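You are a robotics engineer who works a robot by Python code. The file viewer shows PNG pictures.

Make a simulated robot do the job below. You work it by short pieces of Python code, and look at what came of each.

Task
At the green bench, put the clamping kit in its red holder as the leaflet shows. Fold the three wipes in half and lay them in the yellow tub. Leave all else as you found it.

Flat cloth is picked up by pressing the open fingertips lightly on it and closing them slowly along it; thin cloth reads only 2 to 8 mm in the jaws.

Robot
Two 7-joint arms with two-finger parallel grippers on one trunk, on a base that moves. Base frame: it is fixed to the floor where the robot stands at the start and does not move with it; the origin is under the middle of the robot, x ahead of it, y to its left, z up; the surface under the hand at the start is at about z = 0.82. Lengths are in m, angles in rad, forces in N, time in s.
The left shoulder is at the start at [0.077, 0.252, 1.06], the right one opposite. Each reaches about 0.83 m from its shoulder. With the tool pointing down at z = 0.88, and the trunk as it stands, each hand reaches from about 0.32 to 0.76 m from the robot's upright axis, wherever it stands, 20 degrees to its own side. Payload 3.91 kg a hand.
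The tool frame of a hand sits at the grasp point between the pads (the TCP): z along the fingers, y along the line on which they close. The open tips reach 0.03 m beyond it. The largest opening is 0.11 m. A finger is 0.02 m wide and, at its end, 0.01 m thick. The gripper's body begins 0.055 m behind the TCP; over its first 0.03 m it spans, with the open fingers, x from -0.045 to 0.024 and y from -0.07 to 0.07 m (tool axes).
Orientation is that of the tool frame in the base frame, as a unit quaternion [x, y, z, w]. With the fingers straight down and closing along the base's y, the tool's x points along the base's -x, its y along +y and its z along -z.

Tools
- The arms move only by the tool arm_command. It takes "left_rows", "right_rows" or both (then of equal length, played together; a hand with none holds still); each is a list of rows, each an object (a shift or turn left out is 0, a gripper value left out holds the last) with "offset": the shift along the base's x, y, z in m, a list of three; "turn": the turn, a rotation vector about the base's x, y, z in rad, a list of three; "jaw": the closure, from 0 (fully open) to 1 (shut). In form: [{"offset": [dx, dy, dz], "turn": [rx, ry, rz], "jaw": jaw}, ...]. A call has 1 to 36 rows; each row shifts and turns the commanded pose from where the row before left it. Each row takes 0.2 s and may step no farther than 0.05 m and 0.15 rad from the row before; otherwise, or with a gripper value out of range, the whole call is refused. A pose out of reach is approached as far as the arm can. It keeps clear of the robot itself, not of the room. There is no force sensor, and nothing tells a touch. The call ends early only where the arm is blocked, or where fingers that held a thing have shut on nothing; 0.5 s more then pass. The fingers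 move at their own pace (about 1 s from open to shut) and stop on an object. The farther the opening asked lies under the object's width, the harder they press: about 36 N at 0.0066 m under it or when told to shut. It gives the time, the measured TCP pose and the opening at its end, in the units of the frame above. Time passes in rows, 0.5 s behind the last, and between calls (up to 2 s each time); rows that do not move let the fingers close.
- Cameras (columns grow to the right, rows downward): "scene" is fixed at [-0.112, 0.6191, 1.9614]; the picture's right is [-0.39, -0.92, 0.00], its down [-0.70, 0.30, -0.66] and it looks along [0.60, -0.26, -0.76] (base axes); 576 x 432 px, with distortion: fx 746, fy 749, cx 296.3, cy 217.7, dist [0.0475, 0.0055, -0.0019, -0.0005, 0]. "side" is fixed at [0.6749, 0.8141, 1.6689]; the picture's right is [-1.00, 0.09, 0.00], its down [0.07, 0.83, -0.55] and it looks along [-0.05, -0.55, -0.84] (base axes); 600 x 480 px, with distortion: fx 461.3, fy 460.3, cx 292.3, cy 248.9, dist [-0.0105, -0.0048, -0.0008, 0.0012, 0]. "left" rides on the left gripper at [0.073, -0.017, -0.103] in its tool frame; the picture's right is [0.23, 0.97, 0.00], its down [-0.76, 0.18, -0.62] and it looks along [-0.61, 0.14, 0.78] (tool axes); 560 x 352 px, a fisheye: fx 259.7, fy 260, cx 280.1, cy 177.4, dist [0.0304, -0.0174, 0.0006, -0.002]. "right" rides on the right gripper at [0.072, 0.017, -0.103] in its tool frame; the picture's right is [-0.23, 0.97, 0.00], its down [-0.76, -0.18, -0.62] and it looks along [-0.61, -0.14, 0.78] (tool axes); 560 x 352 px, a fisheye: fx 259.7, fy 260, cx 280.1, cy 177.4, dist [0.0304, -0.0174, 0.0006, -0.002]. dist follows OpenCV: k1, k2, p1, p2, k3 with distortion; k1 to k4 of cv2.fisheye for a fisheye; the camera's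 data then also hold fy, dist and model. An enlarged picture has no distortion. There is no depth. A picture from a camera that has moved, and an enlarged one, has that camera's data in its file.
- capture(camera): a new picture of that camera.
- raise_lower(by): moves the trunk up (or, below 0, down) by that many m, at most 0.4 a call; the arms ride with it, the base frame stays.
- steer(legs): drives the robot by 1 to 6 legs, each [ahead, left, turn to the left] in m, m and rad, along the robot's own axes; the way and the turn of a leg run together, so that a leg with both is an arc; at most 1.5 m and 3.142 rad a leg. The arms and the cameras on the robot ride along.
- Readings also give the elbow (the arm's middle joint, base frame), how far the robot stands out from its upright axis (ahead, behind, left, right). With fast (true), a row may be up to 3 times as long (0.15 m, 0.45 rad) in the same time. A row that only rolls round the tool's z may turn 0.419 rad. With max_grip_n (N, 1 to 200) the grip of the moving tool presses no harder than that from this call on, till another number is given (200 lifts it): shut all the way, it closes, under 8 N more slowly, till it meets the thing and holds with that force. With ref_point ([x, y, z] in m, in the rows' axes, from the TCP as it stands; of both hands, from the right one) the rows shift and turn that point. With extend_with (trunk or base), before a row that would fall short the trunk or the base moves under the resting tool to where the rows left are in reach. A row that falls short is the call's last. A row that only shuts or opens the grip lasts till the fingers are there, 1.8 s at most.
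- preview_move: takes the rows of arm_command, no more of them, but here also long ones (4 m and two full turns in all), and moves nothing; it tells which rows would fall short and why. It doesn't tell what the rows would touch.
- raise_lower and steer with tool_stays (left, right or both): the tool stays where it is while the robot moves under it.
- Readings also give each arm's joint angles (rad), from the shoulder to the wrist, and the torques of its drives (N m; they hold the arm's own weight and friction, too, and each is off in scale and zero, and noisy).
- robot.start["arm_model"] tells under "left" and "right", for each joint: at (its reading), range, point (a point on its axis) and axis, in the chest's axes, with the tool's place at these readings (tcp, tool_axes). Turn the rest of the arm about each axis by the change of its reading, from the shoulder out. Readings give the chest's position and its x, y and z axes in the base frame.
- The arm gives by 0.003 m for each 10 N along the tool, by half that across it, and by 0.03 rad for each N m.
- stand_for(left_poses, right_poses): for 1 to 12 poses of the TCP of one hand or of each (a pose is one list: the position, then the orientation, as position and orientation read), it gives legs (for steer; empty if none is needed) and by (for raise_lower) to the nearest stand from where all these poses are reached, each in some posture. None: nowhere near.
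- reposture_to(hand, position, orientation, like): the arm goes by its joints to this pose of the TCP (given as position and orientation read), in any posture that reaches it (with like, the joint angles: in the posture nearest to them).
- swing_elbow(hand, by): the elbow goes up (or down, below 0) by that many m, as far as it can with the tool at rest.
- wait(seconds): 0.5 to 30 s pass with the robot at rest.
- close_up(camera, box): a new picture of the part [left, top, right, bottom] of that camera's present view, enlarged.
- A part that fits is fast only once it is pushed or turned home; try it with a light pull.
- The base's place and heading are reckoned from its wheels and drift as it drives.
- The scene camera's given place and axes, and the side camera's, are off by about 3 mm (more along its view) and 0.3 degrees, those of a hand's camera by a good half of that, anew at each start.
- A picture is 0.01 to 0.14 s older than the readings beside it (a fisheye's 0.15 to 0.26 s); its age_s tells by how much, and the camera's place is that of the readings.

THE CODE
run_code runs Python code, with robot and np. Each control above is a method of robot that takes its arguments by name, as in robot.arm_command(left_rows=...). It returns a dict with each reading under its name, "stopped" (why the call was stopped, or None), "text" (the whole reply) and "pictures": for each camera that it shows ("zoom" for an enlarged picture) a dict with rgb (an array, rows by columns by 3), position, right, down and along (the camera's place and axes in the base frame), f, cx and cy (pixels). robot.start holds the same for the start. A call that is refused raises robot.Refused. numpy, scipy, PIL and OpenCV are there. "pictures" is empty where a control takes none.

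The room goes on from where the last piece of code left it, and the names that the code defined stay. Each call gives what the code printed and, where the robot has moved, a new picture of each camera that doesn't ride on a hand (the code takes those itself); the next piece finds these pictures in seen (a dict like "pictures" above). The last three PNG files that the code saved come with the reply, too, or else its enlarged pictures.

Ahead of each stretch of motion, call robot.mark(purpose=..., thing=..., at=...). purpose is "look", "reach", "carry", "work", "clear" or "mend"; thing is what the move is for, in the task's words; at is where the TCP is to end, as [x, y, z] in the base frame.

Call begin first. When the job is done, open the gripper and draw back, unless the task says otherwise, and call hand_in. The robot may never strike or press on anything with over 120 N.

Request:
begin()

```text
The code runs in /workdir/runs/start0.
t: 0.0
left_position: [0.3711, 0.4807, 1.0526]
left_orientation: [0.0, 1.0, -0.004, -0.002]
left_opening: 0.1099
left_joint angles: [0.798, 1.976, 0.033, 1.923, 2.047, -1.682, 0.34]
left_joint torques: [4.68, 12.47, 5.47, -2.7, 0.08, 0.05, -0.1]
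left_elbow: [0.076, 0.558, 1.1951]
right_position: [0.5006, -0.0003, 1.0558]
right_orientation: [0.004, 1.0, 0.001, 0.0]
right_opening: 0.1099
right_joint angles: [2.553, 0.176, -1.578, 1.412, -1.171, 1.696, -1.873]
right_joint torques: [17.62, 2.07, 7.81, -1.98, -0.01, -0.12, -0.05]
right_elbow: [0.382, -0.2811, 1.1951]
trunk travel left (down, up): [-0.323, 0.192]
robot x, y, heading: [-0.0017, 0.0002, -0.005]
stands out: [0.54, 0.31, 0.63, 0.34]
chest position: [0.0604, 0.0001, 1.0705]
chest axes: [[0.8444, 0.0, -0.5357], [0.0, 1.0, 0.0], [0.5357, 0.0, 0.8444]]
at 0 s; pictures: scene, side
```

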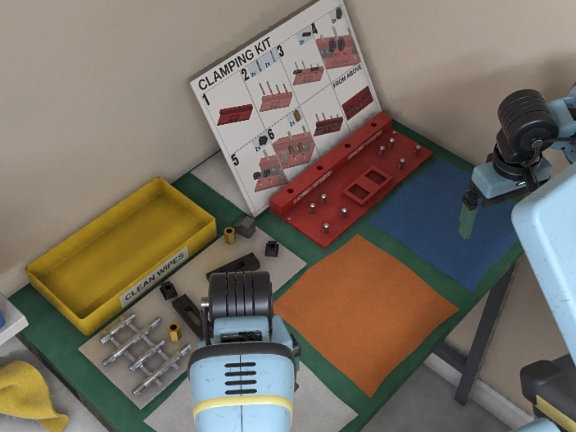

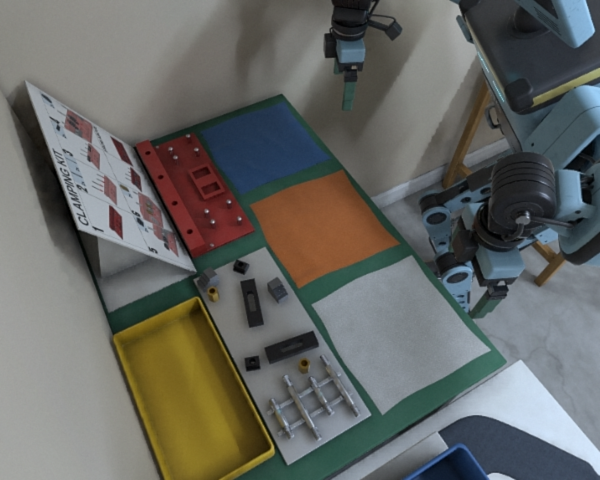

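```python
from PIL import Image
import json
print(robot.start.keys())
for k,v in robot.start.items():
    if k not in('pictures','text'): print(k,v)
def save(p,name): Image.fromarray(p['rgb']).save(name)
r=robot.close_up(camera='scene',box=[180,0,400,220]); save(r['pictures']['zoom'],'a.png'); print(r['text']); print({k:v for k,v in r['pictures']['zoom'].items() if k!='rgb'}, r['pictures']['zoom']['rgb'].shape)
r=robot.close_up(camera='side',box=[10,70,210,290]); save(r['pictures']['zoom'],'b.png')
```

```text
dict_keys(['stopped', 'text', 't', 'left_position', 'left_orientation', 'left_opening', 'left_joint angles', 'left_joint torques', 'left_elbow', 'right_position', 'right_orientation', 'right_opening', 'right_joint angles', 'right_joint torques', 'right_elbow', 'trunk travel left (down, up)', 'robot x, y, heading', 'stands out', 'chest position', 'chest axes', 'pictures', 'arm_model'])
stopped None
t 0.0
left_position [0.3711, 0.4807, 1.0526]
left_orientation [0.0, 1.0, -0.004, -0.002]
left_opening 0.1099
left_joint angles [0.798, 1.976, 0.033, 1.923, 2.047, -1.682, 0.34]
left_joint torques [4.68, 12.47, 5.47, -2.7, 0.08, 0.05, -0.1]
left_elbow [0.076, 0.558, 1.1951]
right_position [0.5006, -0.0003, 1.0558]
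right_orientation [0.004, 1.0, 0.001, 0.0]
right_opening 0.1099
right_joint angles [2.553, 0.176, -1.578, 1.412, -1.171, 1.696, -1.873]
right_joint torques [17.62, 2.07, 7.81, -1.98, -0.01, -0.12, -0.05]
right_elbow [0.382, -0.2811, 1.1951]
trunk travel left (down, up) [-0.323, 0.192]
robot x, y, heading [-0.0017, 0.0002, -0.005]
stands out [0.54, 0.31, 0.63, 0.34]
chest position [0.0604, 0.0001, 1.0705]
chest axes [[0.8444, 0.0, -0.5357], [0.0, 1.0, 0.0], [0.5357, 0.0, 0.8444]]
arm_model {'left': {'at': [0.79762, 1.97501, 0.03316, 1.92353, 2.04657, -1.68302, 0.33947], 'range': [[-1.15192, 2.96706], [-0.40143, 2.56563], [-2.56563, 2.56563], [0.03491, 2.51327], [-2.86234, 2.86234], [-2.00713, 2.00713], [-3.00197, 3.00197]], 'point': [[0.02, 0.182, 0.0], [0.02, 0.252, 0.0], [-0.0081, 0.3438, 0.0274], [-0.0534, 0.5576, 0.1135], [0.0176, 0.5509, 0.1875], [0.1705, 0.482, 0.3121], [0.1998, 0.4817, 0.2656]], 'axis': [[0.0, -1.0, 0.0], [0.6984, 0.0, 0.7157], [0.2815, -0.9194, -0.2747], [0.6808, 0.3931, -0.618], [-0.7318, 0.3298, -0.5964], [-0.2846, -0.943, -0.1723], [-0.5334, 0.0064, 0.8459]], 'slides': [False, False, False, False, False, False, False], 'tcp': [0.2718, 0.4808, 0.1514], 'tool_axes': [[-0.8459, -0.0005, -0.5334], [0.003, 1.0, -0.0057], [0.5334, -0.0064, -0.8459]]}, 'right': {'at': [2.55411, 0.1761, -1.5769, 1.41162, -1.17199, 1.69716, -1.87291], 'range': [[-1.15192, 2.96706], [-0.40143, 2.56563], [-2.56563, 2.56563], [0.03491, 2.51327], [-2.86234, 2.86234], [-2.00713, 2.00713], [-3.00197, 3.00197]], 'point': [[0.02, -0.182, 0.0], [0.02, -0.252, 0.0], [0.0745, -0.2695, 0.0818], [0.2047, -0.2808, 0.277], [0.2388, -0.1978, 0.3272], [0.2779, -0.0006, 0.3837], [0.3074, -0.0005, 0.3373]], 'axis': [[0.0, -1.0, 0.0], [0.8323, 0.0, -0.5543], [0.5457, -0.1753, 0.8194], [-0.8317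, 0.006, 0.5552], [0.1875, 0.9443, 0.2706], [-0.8046, 0.3056, -0.5092], [0.5354, 0.0022, -0.8446]], 'slides': [False, False, False, False, False, False, False], 'tcp': [0.3797, -0.0002, 0.2232], 'tool_axes': [[-0.8446, 0.0085, -0.5353], [0.006, 1.0, 0.0064], [0.5354, 0.0022, -0.8446]]}}
2.00 times; it has an f, cx and cy of its own
{'position': array([-0.112 ,  0.6191,  1.9614]), 'right': array([-0.3907, -0.9205,  0.    ]), 'down': array([-0.6955,  0.2952, -0.6551]), 'along': array([ 0.603 , -0.2559, -0.7556]), 'f': 1489.9, 'cx': 300.4, 'cy': 430.5, 'age_s': 0.021} (435, 576, 3)
at 0 s; pictures: a.png, b.png
```

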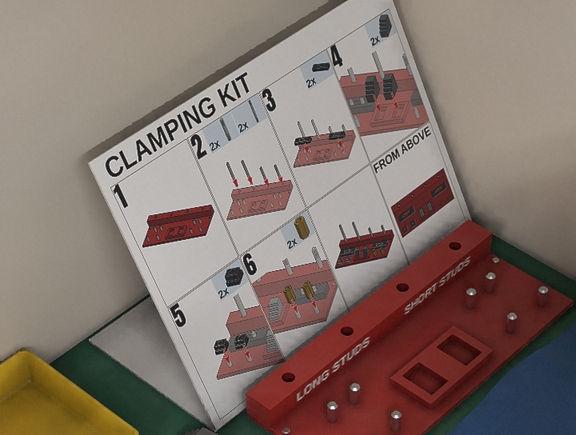

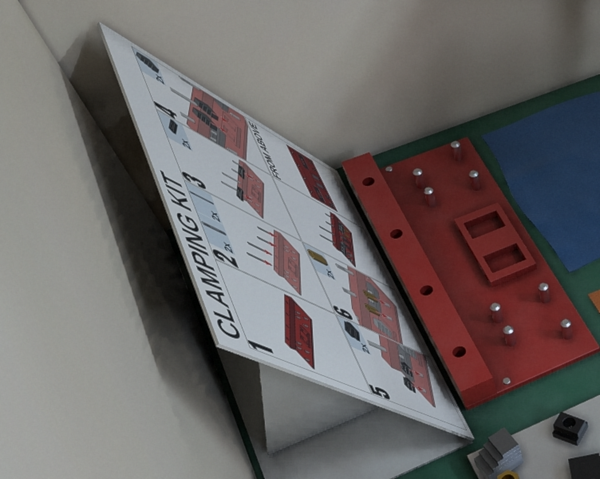

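```python
def zoom(cam,box,name=None):
    r=robot.close_up(camera=cam,box=box); p=r['pictures']['zoom']
    if name: save(p,name)
    return p
zoom('scene',[225,50,325,125],'a.png'); zoom('scene',[295,0,385,80],'b.png'); zoom('scene',[222,115,322,200],'c.png')
```

```text
at 0 s; pictures: a.png, b.png, c.png
```

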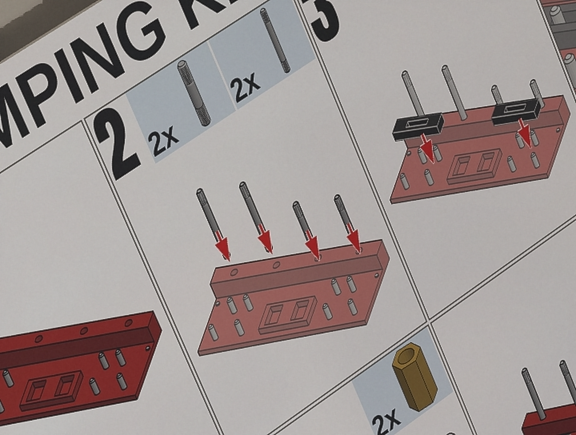

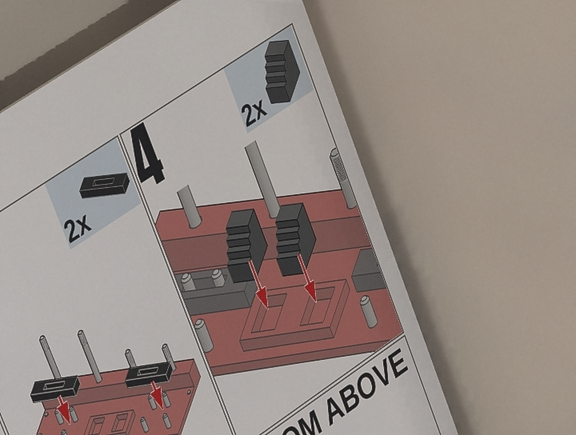

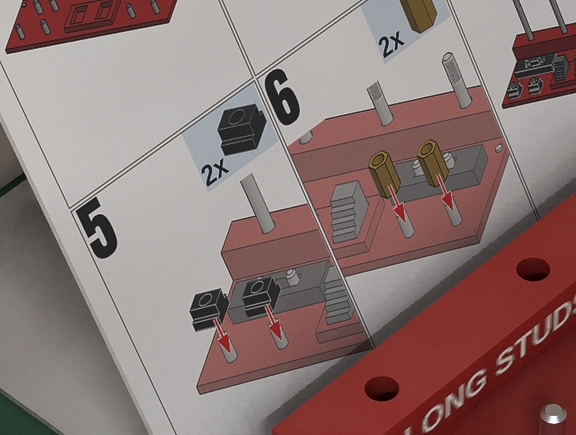

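```python
zoom('scene',[300,65,390,145],'a.png'); zoom('scene',[260,105,440,250],'b.png'); zoom('side',[180,235,380,470],'c.png')
```

```text
at 0 s; pictures: a.png, b.png, c.png
```

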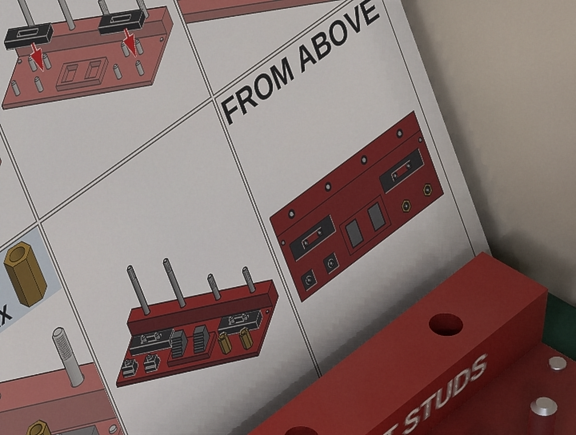

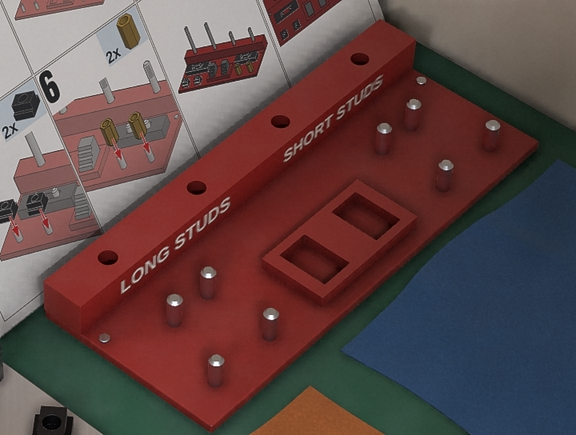

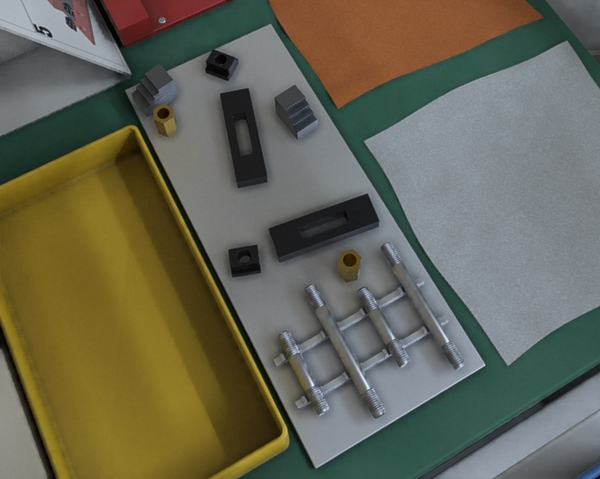

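```python
zoom('scene',[312,100,348,140],'a.png'); zoom('scene',[335,80,381,122],'b.png'); zoom('scene',[245,140,295,195],'c.png')
```

```text
at 0 s; pictures: a.png, b.png, c.png
```

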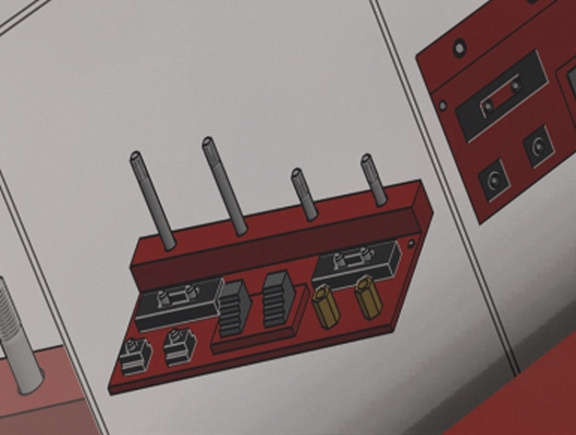

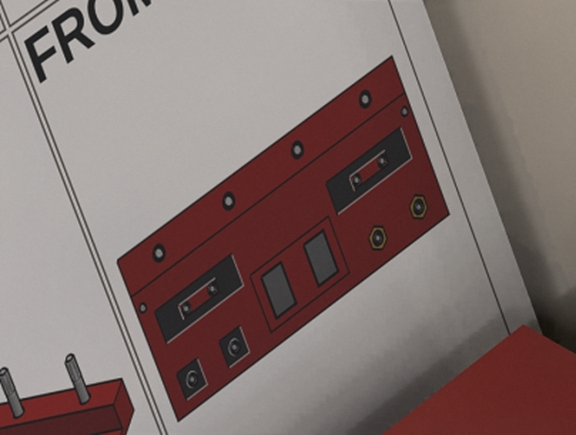

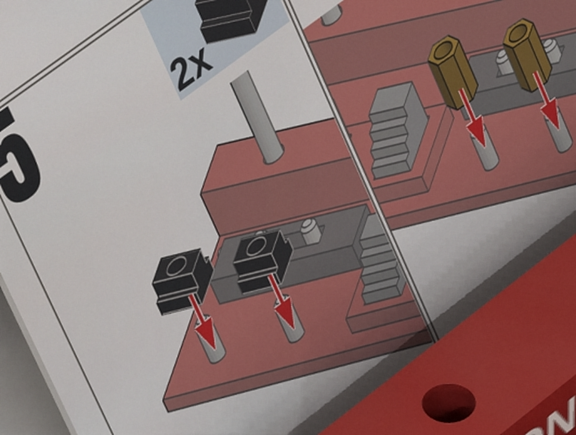

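```python
zoom('side',[185,250,295,338],'a.png'); zoom('side',[235,320,335,400],'b.png'); zoom('side',[260,350,370,445],'c.png')
```

```text
at 0 s; pictures: a.png, b.png, c.png
```

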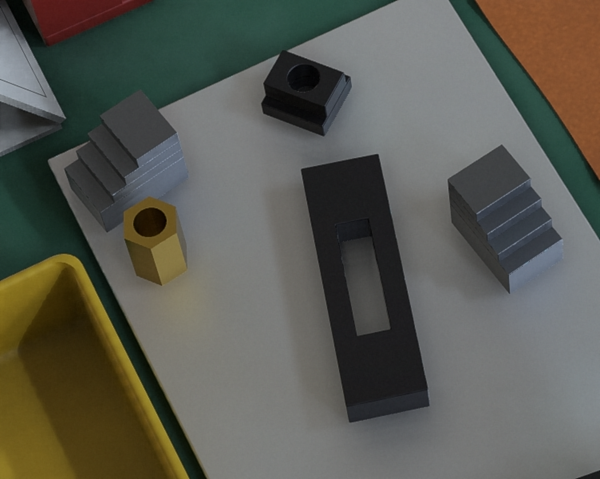

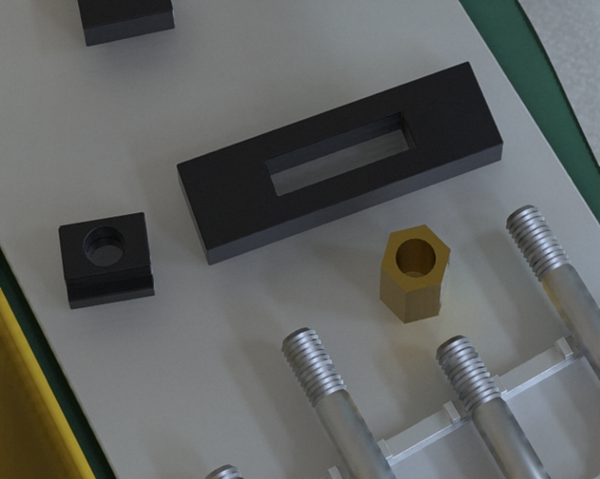

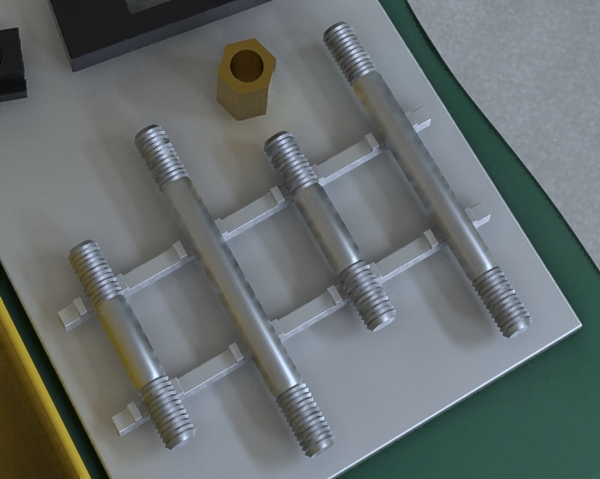

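```python
zoom('scene',[195,205,295,285],'a.png'); zoom('scene',[140,265,240,345],'b.png'); zoom('scene',[90,305,205,405],'c.png')
```

```text
at 0 s; pictures: a.png, b.png, c.png
```

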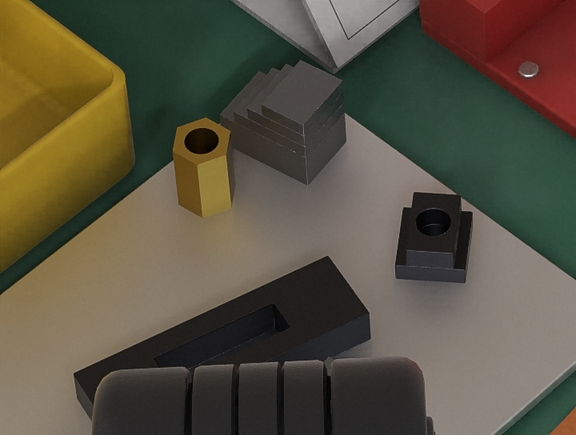

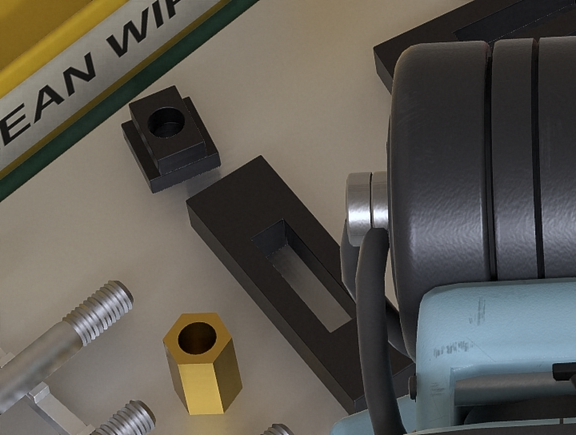

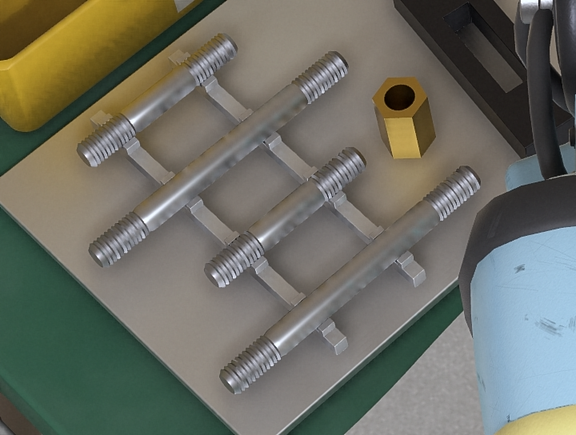

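```python
import cv2
from scipy.spatial.transform import Rotation as Rot
from scipy.optimize import least_squares
np.set_printoptions(precision=4,suppress=True,linewidth=150)
for c in ('scene','side'):
    print({k:v for k,v in robot.start['pictures'][c].items() if k!='rgb'})
def camR(p): return np.array([p['right'],p['down'],p['along']],float)
def ray(p,u,v):
    fx=p['f']; fy=p.get('fy',fx)
    if 'dist' in p and p['dist'] is not None:
        K=np.array([[fx,0,p['cx']],[0,fy,p['cy']],[0,0,1.]]); D=np.array(p['dist'],float)
        pt=np.array([[[u,v]]],float)
        if len(D)==4: x,y=cv2.fisheye.undistortPoints(pt,K,D)[0,0]
        else: x,y=cv2.undistortPoints(pt,K,D)[0,0]
    else: x,y=(u-p['cx'])/fx,(v-p['cy'])/fy
    d=camR(p).T@np.array([x,y,1.]); return np.array(p['position'],float),d/np.linalg.norm(d)
def proj(p,X):
    X=np.atleast_2d(np.array(X,float)); q=(X-p['position'])@camR(p).T
    fx=p['f']; fy=p.get('fy',fx)
    if 'dist' in p and p['dist'] is not None:
        K=np.array([[fx,0,p['cx']],[0,fy,p['cy']],[0,0,1.]]); D=np.array(p['dist'],float)
        if len(D)==4: uv=cv2.fisheye.projectPoints(q.reshape(-1,1,3),np.zeros(3),np.zeros(3),K,D)[0].reshape(-1,2)
        else: uv=cv2.projectPoints(q,np.zeros(3),np.zeros(3),K,D)[0].reshape(-1,2)
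        return uv
    return np.c_[q[:,0]/q[:,2]*fx+p['cx'],q[:,1]/q[:,2]*fy+p['cy']]
def onz(p,u,v,z):
    o,d=ray(p,u,v); return o+d*(z-o[2])/d[2]
def tri(obs):
    A=np.zeros((3,3));b=np.zeros(3);rs=[ray(p,u,v) for p,u,v in obs]
    for o,d in rs:
        M=np.eye(3)-np.outer(d,d);A+=M;b+=M@o
    X=np.linalg.solve(A,b)
    return X,[round(float(np.linalg.norm(np.cross(X-o,d)))*1000,2) for o,d in rs]
Z={}
Z['sc_h1']=zoom('scene',[265,170,365,250],'a.png'); Z['si_h1']=zoom('side',[165,185,265,265],'b.png')
print({k:v for k,v in Z['sc_h1'].items() if k!='rgb'})
print({k:v for k,v in Z['si_h1'].items() if k!='rgb'})
```

```text
{'position': array([-0.112 ,  0.6191,  1.9614]), 'right': array([-0.3907, -0.9205,  0.    ]), 'down': array([-0.6955,  0.2952, -0.6551]), 'along': array([ 0.603 , -0.2559, -0.7556]), 'f': 746.0, 'cx': 296.3, 'cy': 217.7, 'fy': 749.0, 'dist': array([ 0.0475,  0.0055, -0.0019, -0.0005,  0.    ]), 'model': 'radial', 'age_s': 0.021}
{'position': array([0.6749, 0.8141, 1.6689]), 'right': array([-0.9963,  0.0863,  0.    ]), 'down': array([ 0.0721,  0.8327, -0.5489]), 'along': array([-0.0474, -0.5469, -0.8359]), 'f': 461.3, 'cx': 292.3, 'cy': 248.9, 'fy': 460.3, 'dist': array([-0.0105, -0.0048, -0.0008,  0.0012,  0.    ]), 'model': 'radial', 'age_s': 0.037}
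{'position': array([-0.112 ,  0.6191,  1.9614]), 'right': array([-0.3907, -0.9205,  0.    ]), 'down': array([-0.6955,  0.2952, -0.6551]), 'along': array([ 0.603 , -0.2559, -0.7556]), 'f': 4074.0, 'cx': 185.9, 'cy': 259.3, 'age_s': 0.021}
{'position': array([0.6749, 0.8141, 1.6689]), 'right': array([-0.9963,  0.0863,  0.    ]), 'down': array([ 0.0721,  0.8327, -0.5489]), 'along': array([-0.0474, -0.5469, -0.8359]), 'f': 2750.7, 'cx': 761.6, 'cy': 382.0, 'age_s': 0.037}
at 0 s; pictures: a.png, b.png
```

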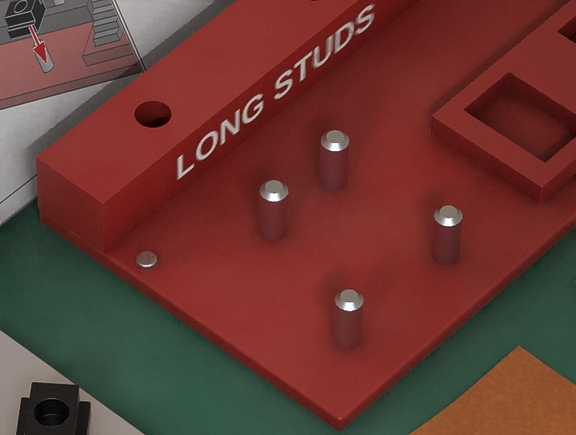

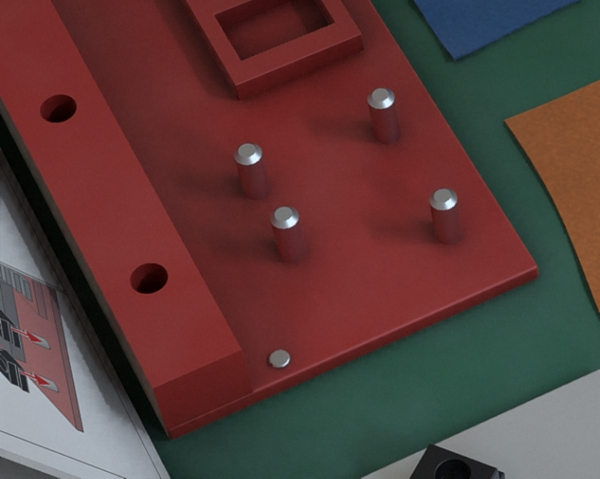

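```python
Z['sc_h2']=zoom('scene',[340,108,440,205],'a.png'); Z['si_h2']=zoom('side',[130,125,235,210],'b.png')
```

```text
at 0 s; pictures: a.png, b.png
```

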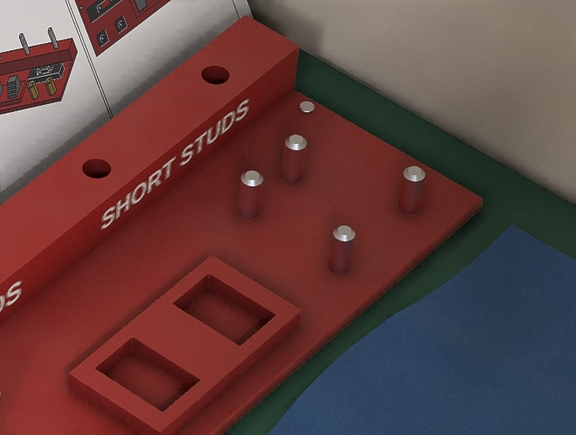

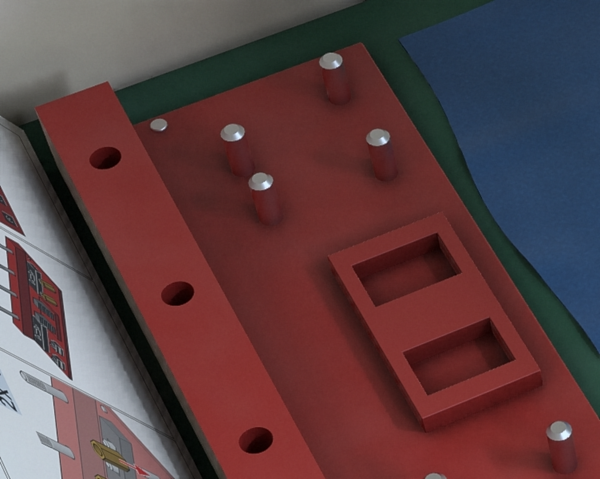

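```python
a,b,c,d=Z['sc_h1'],Z['si_h1'],Z['sc_h2'],Z['si_h2']
OB={
'h1':[(a,152.5,114),(b,149,278)],
'h3':[(c,96.5,168),(d,177,293)],
'h4':[(c,215,74.5),(d,105,157.5)],
'pL1':[(a,273.5,187),(b,285,214)],
'pL2':[(a,335,136.5),(b,247.5,150.5)],
'pT1':[(a,349,296),(b,443,196)],
'pT2':[(a,448.5,212),(b,380.5,95)],
'pR1':[(c,251.5,176),(d,260.5,178.5)],
'pR2':[(c,295.5,140),(d,232.5,130)],
'pN1':[(c,344,231),(d,377.5,135)],
'pN2':[(c,414.5,171),(d,330.5,58.5)],
'scr1':[(a,146.5,258),(b,279,357.5)],
'scr2':[(c,307,105.5),(d,158.5,123.5)],
'railtopFL':[(a,104,205),(b,241,349)],
'railtopBL':[(a,37,158),(b,155,389)],
'railtopBR':[(c,247,15),(d,36,107)],
'railtopFR':[(c,299,49),(d,108,82)],
'baseFL':[(a,340,421),(b,537,267)],
'baseFR':[(c,482,198),(d,362,42)],
'pk1BL':[(c,96,367),(d,427,395)],
'pk1BR':[(c,132.5,337.5),(d,402.5,352)],
'pk1FR':[(c,199.5,379),(d,489.5,317.5)],
'pk1FL':[(c,162.5,411),(d,515.5,359.5)],
'pk2BL':[(c,173,303),(d,376,306)],
'pk2BR':[(c,208.5,274.5),(d,352.5,265.5)],
'pk2FR':[(c,275.5,315),(d,437.5,232.5)],
'pk2FL':[(c,240,344.5),(d,462,272.5)],
}
P={}
for k,o in OB.items():
    P[k],e=tri(o); print(k,P[k],e)
```

```text
h1 [0.8433 0.2247 0.8578] [4.66, 4.66]
h3 [0.9167 0.0617 0.8587] [4.52, 4.52]
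h4 [ 0.953  -0.0192  0.8595] [4.5, 4.5]
pL1 [0.7954 0.1968 0.8539] [4.42, 4.42]
pL2 [0.8097 0.1658 0.8538] [4.39, 4.39]
pT1 [0.7374 0.1928 0.8531] [4.35, 4.35]
pT2 [0.7599 0.1429 0.8532] [4.4, 4.4]
pR1 [ 0.8865 -0.0054  0.8549] [4.46, 4.46]
pR2 [ 0.9004 -0.0361  0.855 ] [4.36, 4.36]
pN1 [ 0.8371 -0.0285  0.8541] [4.3, 4.3]
pN2 [ 0.8594 -0.0783  0.8546] [4.18, 4.18]
scr1 [0.8005 0.245  0.8308] [4.69, 4.69]
scr2 [ 0.9398 -0.0656  0.8336] [4.44, 4.44]
railtopFL [0.81   0.2576 0.856 ] [4.82, 4.82]
railtopBL [0.8399 0.2722 0.8569] [4.39, 4.39]
railtopBR [ 0.9861 -0.0536  0.8591] [4.31, 4.31]
railtopFR [ 0.9558 -0.0671  0.8577] [5.06, 5.06]
baseFL [0.705  0.21   0.8275] [4.65, 4.65]
baseFR [ 0.8506 -0.1137  0.8312] [4.22, 4.22]
pk1BL [0.8156 0.1092 0.8394] [4.17, 4.17]
pk1BR [0.826  0.0855 0.8397] [4.55, 4.55]
pk1FR [0.7898 0.0694 0.8403] [4.17, 4.17]
pk1FL [0.7789 0.0935 0.84  ] [4.19, 4.19]
pk2BL [0.8378 0.0591 0.8404] [4.31, 4.31]
pk2BR [0.8483 0.0353 0.8404] [4.59, 4.59]
pk2FR [0.8123 0.0189 0.8404] [4.34, 4.34]
pk2FL [0.8017 0.0428 0.8405] [4.07, 4.07]
at 0 s; pictures: none, as the robot has not moved
```

```python
L0=robot.capture(camera='left')['pictures']['left']; R0=robot.capture(camera='right')['pictures']['right']
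print({k:v for k,v in L0.items() if k!='rgb'})
Image.fromarray(np.vstack([L0['rgb'],R0['rgb']])).resize((1120,1408),Image.LANCZOS).save('a.png')
def ortho(p,z,x0,x1,y0,y1,res,th=0.,grid=0.1):
    # image up = +u, left = +v ; frame rotated by th
    us=np.arange(x1,x0,-res); vs=np.arange(y1,y0,-res)
    U,V=np.meshgrid(us,vs,indexing='ij')
    X=np.c_[(U*np.cos(th)-V*np.sin(th)).ravel(),(U*np.sin(th)+V*np.cos(th)).ravel(),np.full(U.size,z)]
    uv=proj(p,X).astype(np.float32).reshape(U.shape+(2,))
    im=cv2.remap(p['rgb'],uv[...,0],uv[...,1],cv2.INTER_CUBIC)
    if grid:
        for g in np.arange(np.ceil(x0/grid)*grid,x1,grid):
            r=int(round((x1-g)/res)); ov=im.copy(); cv2.line(ov,(0,r),(im.shape[1],r),(0,255,255),1); im=cv2.addWeighted(ov,.35,im,.65,0); cv2.putText(im,'%.2f'%g,(2,r-2),0,.4,(255,255,0),1)
        for g in np.arange(np.ceil(y0/grid)*grid,y1,grid):
            r=int(round((y1-g)/res)); ov=im.copy(); cv2.line(ov,(r,0),(r,im.shape[0]),(0,255,255),1); im=cv2.addWeighted(ov,.35,im,.65,0); cv2.putText(im,'%.2f'%g,(r+2,12),0,.4,(255,255,0),1)
    return im
TH=np.arctan2(0.1097,0.2439); print(np.degrees(TH))
S0=robot.start['pictures']
Image.fromarray(ortho(S0['side'],0.82,0.1,1.2,-0.75,0.6,0.0013,TH)).save('b.png')
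Image.fromarray(ortho(S0['scene'],0.82,0.1,1.2,-0.75,0.6,0.0013,TH)).save('c.png')
```

```text
{'position': array([0.2994, 0.4644, 1.1558]), 'right': array([-0.229 ,  0.9734, -0.005 ]), 'down': array([0.7632, 0.1827, 0.6198]), 'along': array([ 0.6042,  0.1381, -0.7847]), 'f': 259.7, 'cx': 280.1, 'cy': 177.4, 'fy': 260.0, 'dist': array([ 0.0304, -0.0174,  0.0006, -0.002 ]), 'model': 'fisheye', 'age_s': 0.204}
24.216999856217264
at 0 s; pictures: a.png, b.png, c.png
```

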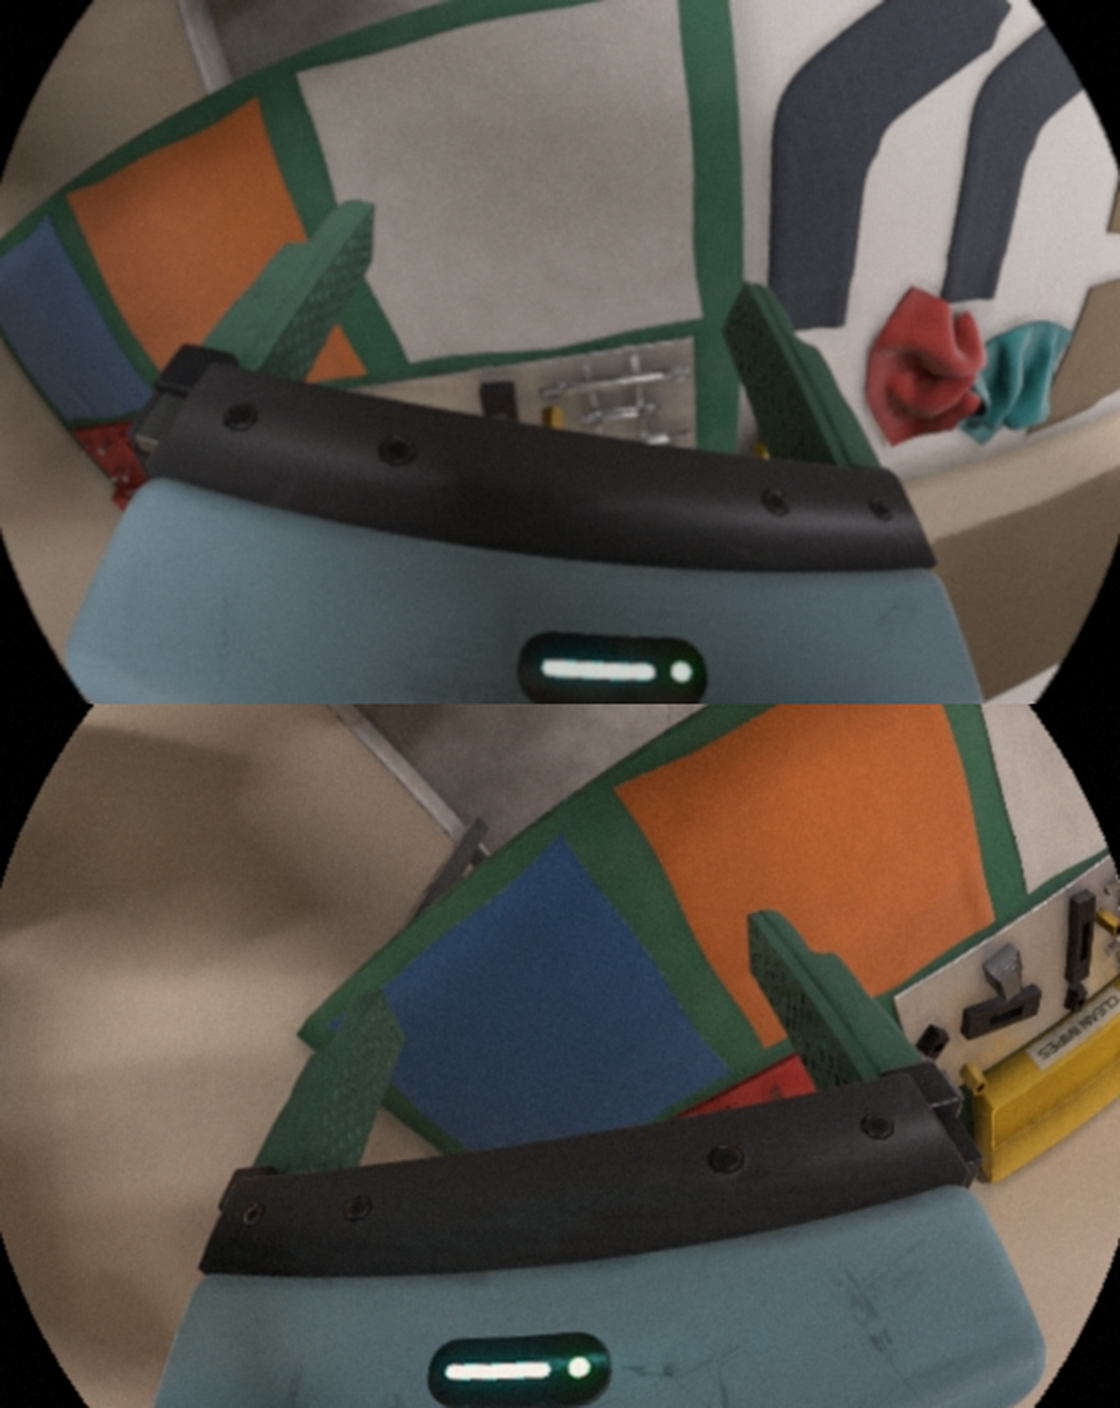

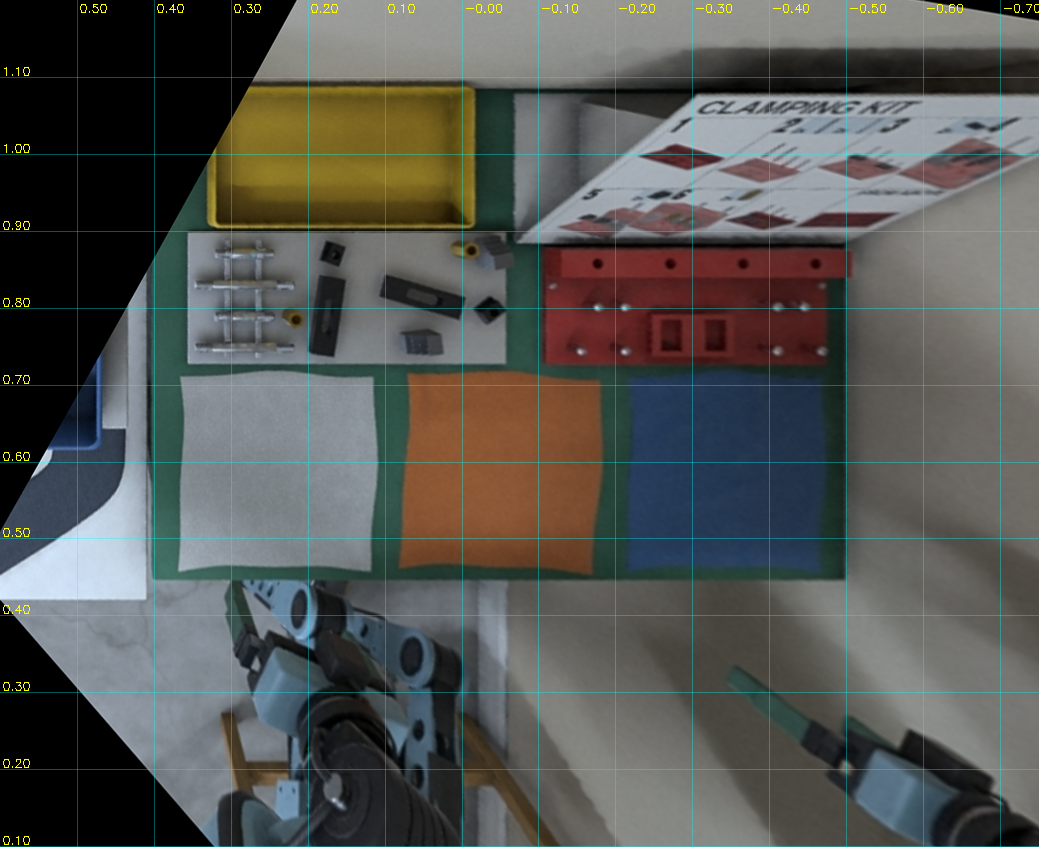

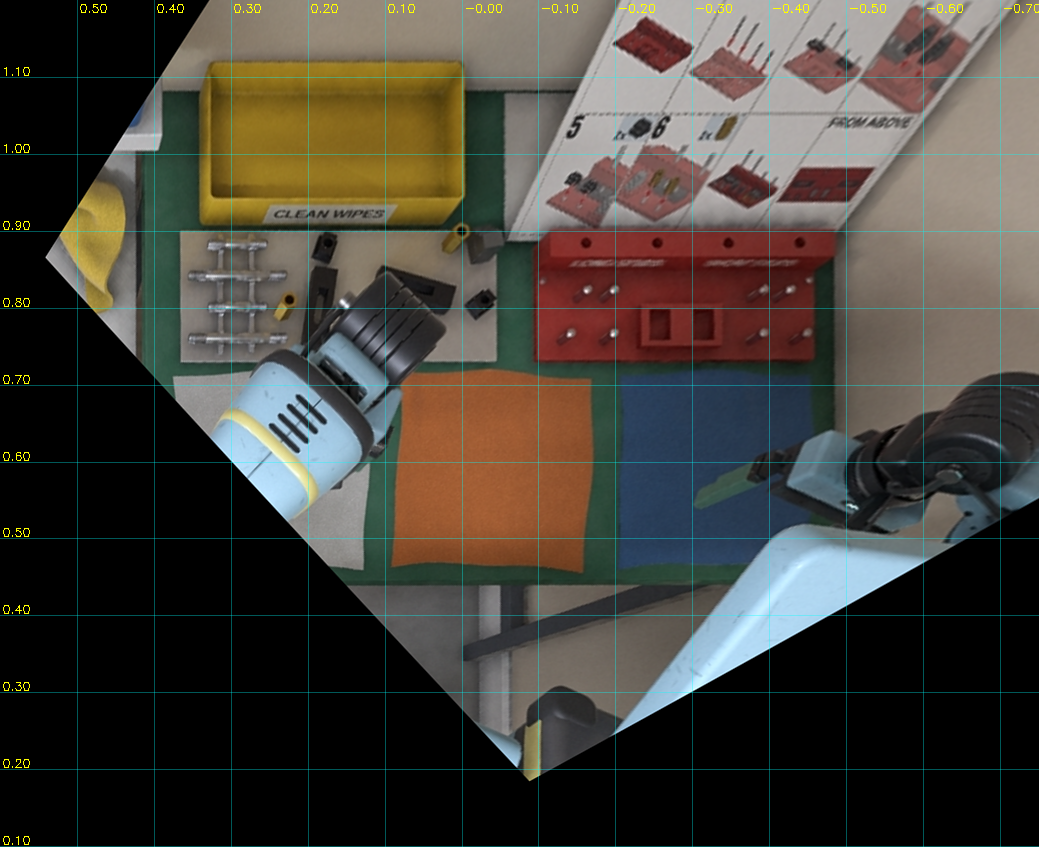

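```python
Z['si_base']=zoom('side',[360,60,600,330],'a.png'); Z['sc_base']=zoom('scene',[370,230,576,432],'b.png'); Z['si_left']=zoom('side',[320,300,600,480],'c.png')
Ru=np.array([[np.cos(TH),-np.sin(TH),0],[np.sin(TH),np.cos(TH),0],[0,0,1]])
def B(X): return np.array(X,float)@Ru     # base -> bench
def W(X): return np.array(X,float)@Ru.T   # bench -> base
for k in P: print(k,B(P[k]))
for k in ('left_position','right_position','left_elbow','right_elbow'): print(k,B(robot.start[k]))
```

```text
h1 [ 0.8613 -0.141   0.8578]
h3 [ 0.8614 -0.3197  0.8587]
h4 [ 0.8612 -0.4085  0.8595]
pL1 [ 0.8062 -0.1468  0.8539]
pL2 [ 0.8064 -0.181   0.8538]
pT1 [ 0.7516 -0.1266  0.8531]
pT2 [ 0.7516 -0.1814  0.8532]
pR1 [ 0.8063 -0.3686  0.8549]
pR2 [ 0.8063 -0.4023  0.855 ]
pN1 [ 0.7517 -0.3694  0.8541]
pN2 [ 0.7517 -0.4239  0.8546]
scr1 [ 0.8305 -0.1049  0.8308]
scr2 [ 0.8302 -0.4454  0.8336]
railtopFL [ 0.8444 -0.0974  0.856 ]
railtopBL [ 0.8776 -0.0963  0.8569]
railtopBR [ 0.8773 -0.4534  0.8591]
railtopFR [ 0.8442 -0.4533  0.8577]
baseFL [ 0.7291 -0.0976  0.8275]
baseFR [ 0.7291 -0.4526  0.8312]
pk1BL [ 0.7886 -0.235   0.8394]
pk1BR [ 0.7884 -0.2608  0.8397]
pk1FR [ 0.7488 -0.2606  0.8403]
pk1FL [ 0.7487 -0.2343  0.84  ]
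pk2BL [ 0.7883 -0.2897  0.8404]
pk2BR [ 0.7881 -0.3158  0.8404]
pk2FR [ 0.7486 -0.316   0.8404]
pk2FL [ 0.7487 -0.2898  0.8405]
left_position [0.5356 0.2862 1.0526]
right_position [ 0.4564 -0.2056  1.0558]
left_elbow [0.2982 0.4777 1.1951]
right_elbow [ 0.2331 -0.4131  1.1951]
at 0 s; pictures: a.png, b.png, c.png
```

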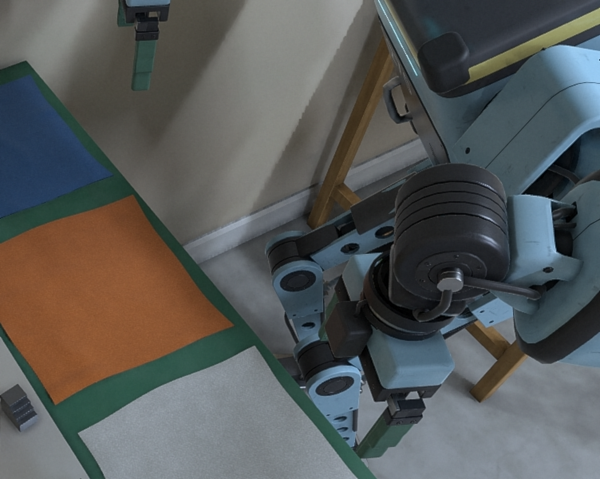

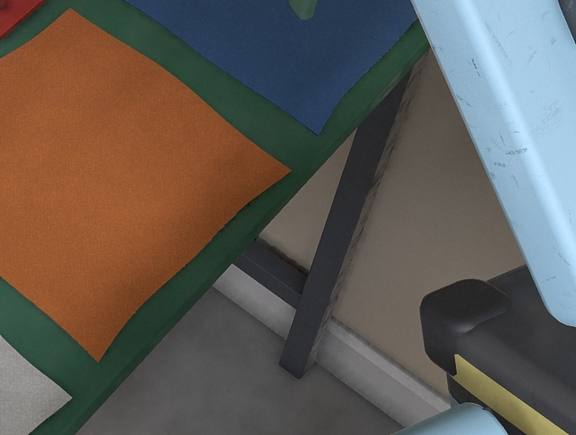

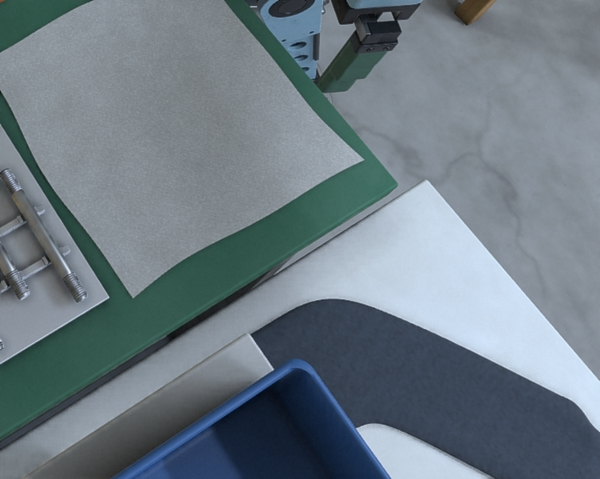

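```python
p=Z['si_base']
for n,uv in dict(wood1=(315,226),wood2=(480,400),skirt1=(200,262),skirt2=(420,158)).items(): print(n,B(onz(p,*uv,0)))
p=Z['sc_base']
for n,uv in dict(leg=(297,378),skirt1=(215,285),skirt2=(400,422)).items(): print(n,B(onz(p,*uv,0)))
im=cv2.resize(S0['side']['rgb'],None,fx=2,fy=2,interpolation=cv2.INTER_CUBIC)
for z,col in ((0,(255,0,0)),(0.4,(0,255,0)),(0.8,(0,0,255))):
    t=np.linspace(0,6.3,60); c=np.c_[0.3*np.cos(t),0.3*np.sin(t),0*t+z]
    cv2.polylines(im,[(proj(S0['side'],c)*2).astype(np.int32)],False,col,1)
    cv2.circle(im,tuple((proj(S0['side'],[0,0,z])[0]*2).astype(int)),4,col,-1)
Image.fromarray(im).save('a.png')
zoom('side',[400,170,520,330],'b.png')
import inspect
print([m for m in dir(robot) if not m.startswith('_')])
```

```text
wood1 [-0.3927 -0.4412  0.    ]
wood2 [-0.3843  0.1645  0.    ]
skirt1 [-0.0505 -0.491   0.    ]
skirt2 [-0.8214 -0.495   0.    ]
leg [ 0.4795 -0.4408  0.    ]
skirt1 [ 0.6419 -0.48    0.    ]
skirt2 [ 0.3463 -0.4798  0.    ]
['Refused', 'start']
at 0 s; pictures: a.png, b.png
```

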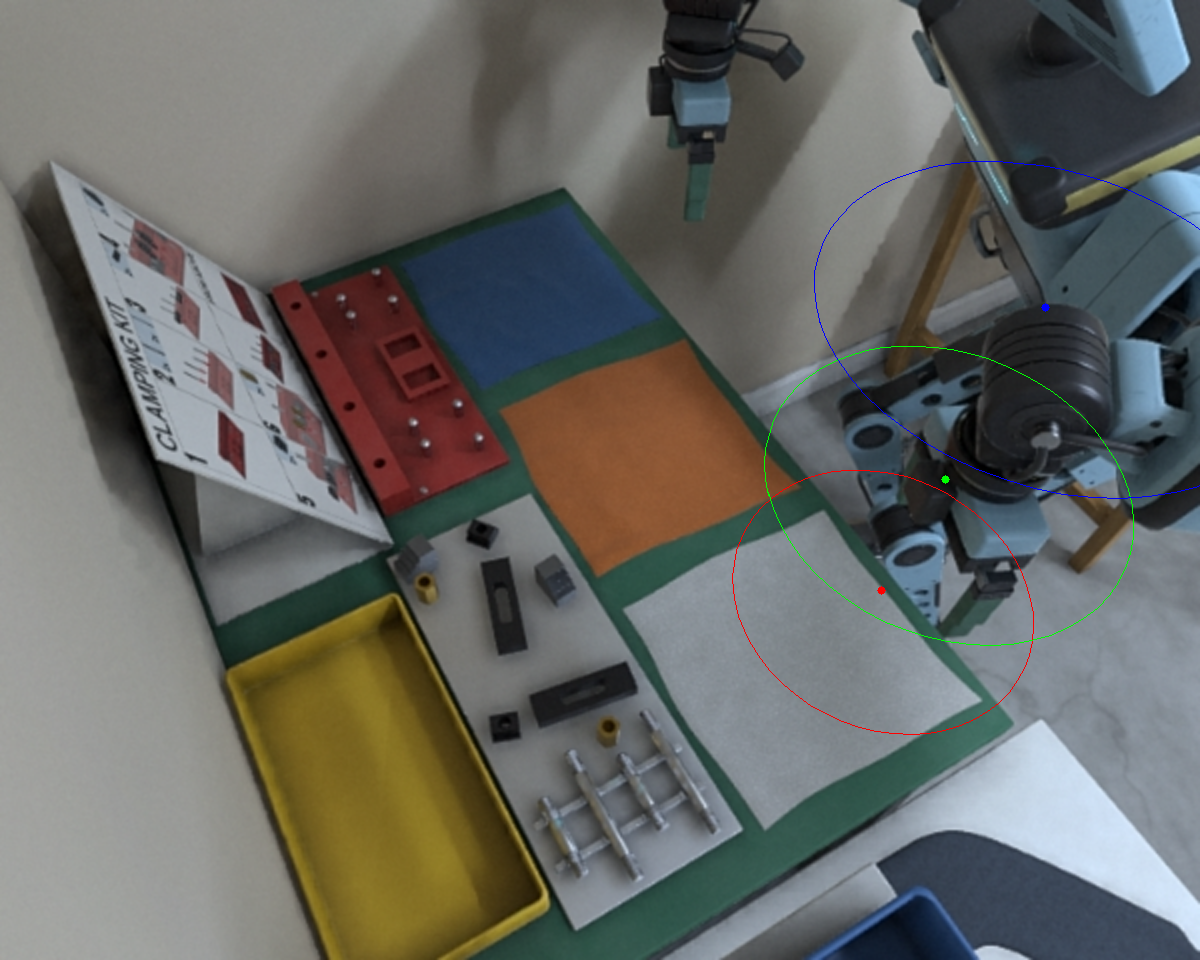

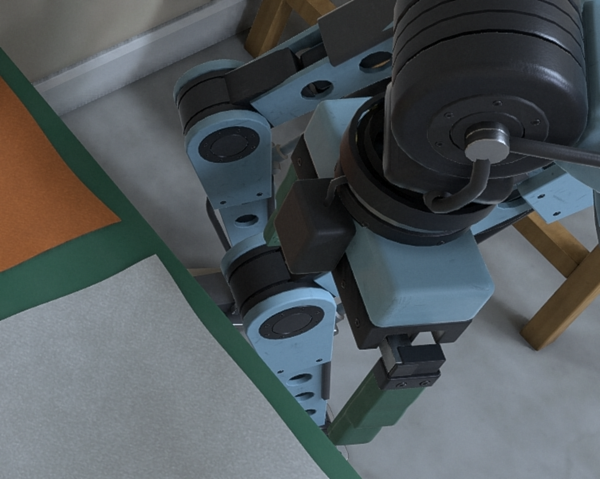

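```python
Z['si_p1']=zoom('side',[190,250,290,330],'a.png'); Z['si_p2']=zoom('side',[235,320,335,400],'b.png'); Z['si_p3']=zoom('side',[263,352,367,440],'c.png')
```

```text
at 0 s; pictures: a.png, b.png, c.png
```

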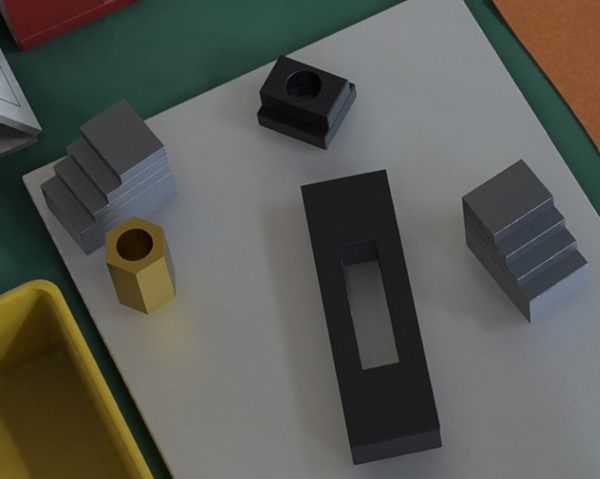

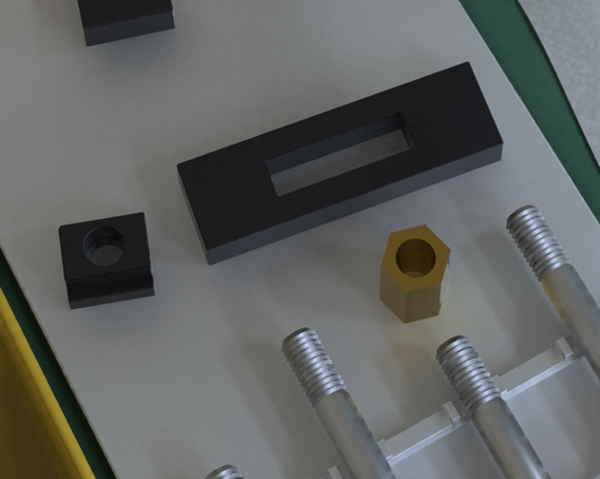

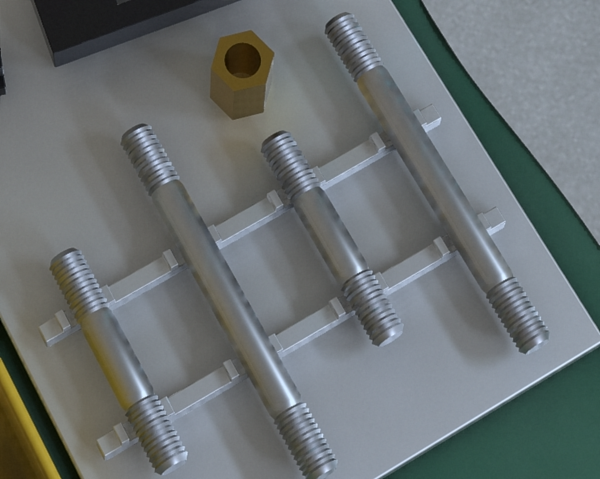

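```python
Z['sc_p1']=zoom('scene',[200,208,296,280],'a.png'); Z['sc_p2']=zoom('scene',[135,275,231,347],'b.png'); Z['sc_p3']=zoom('scene',[92,308,204,400],'c.png')
```

```text
at 0 s; pictures: a.png, b.png, c.png
```

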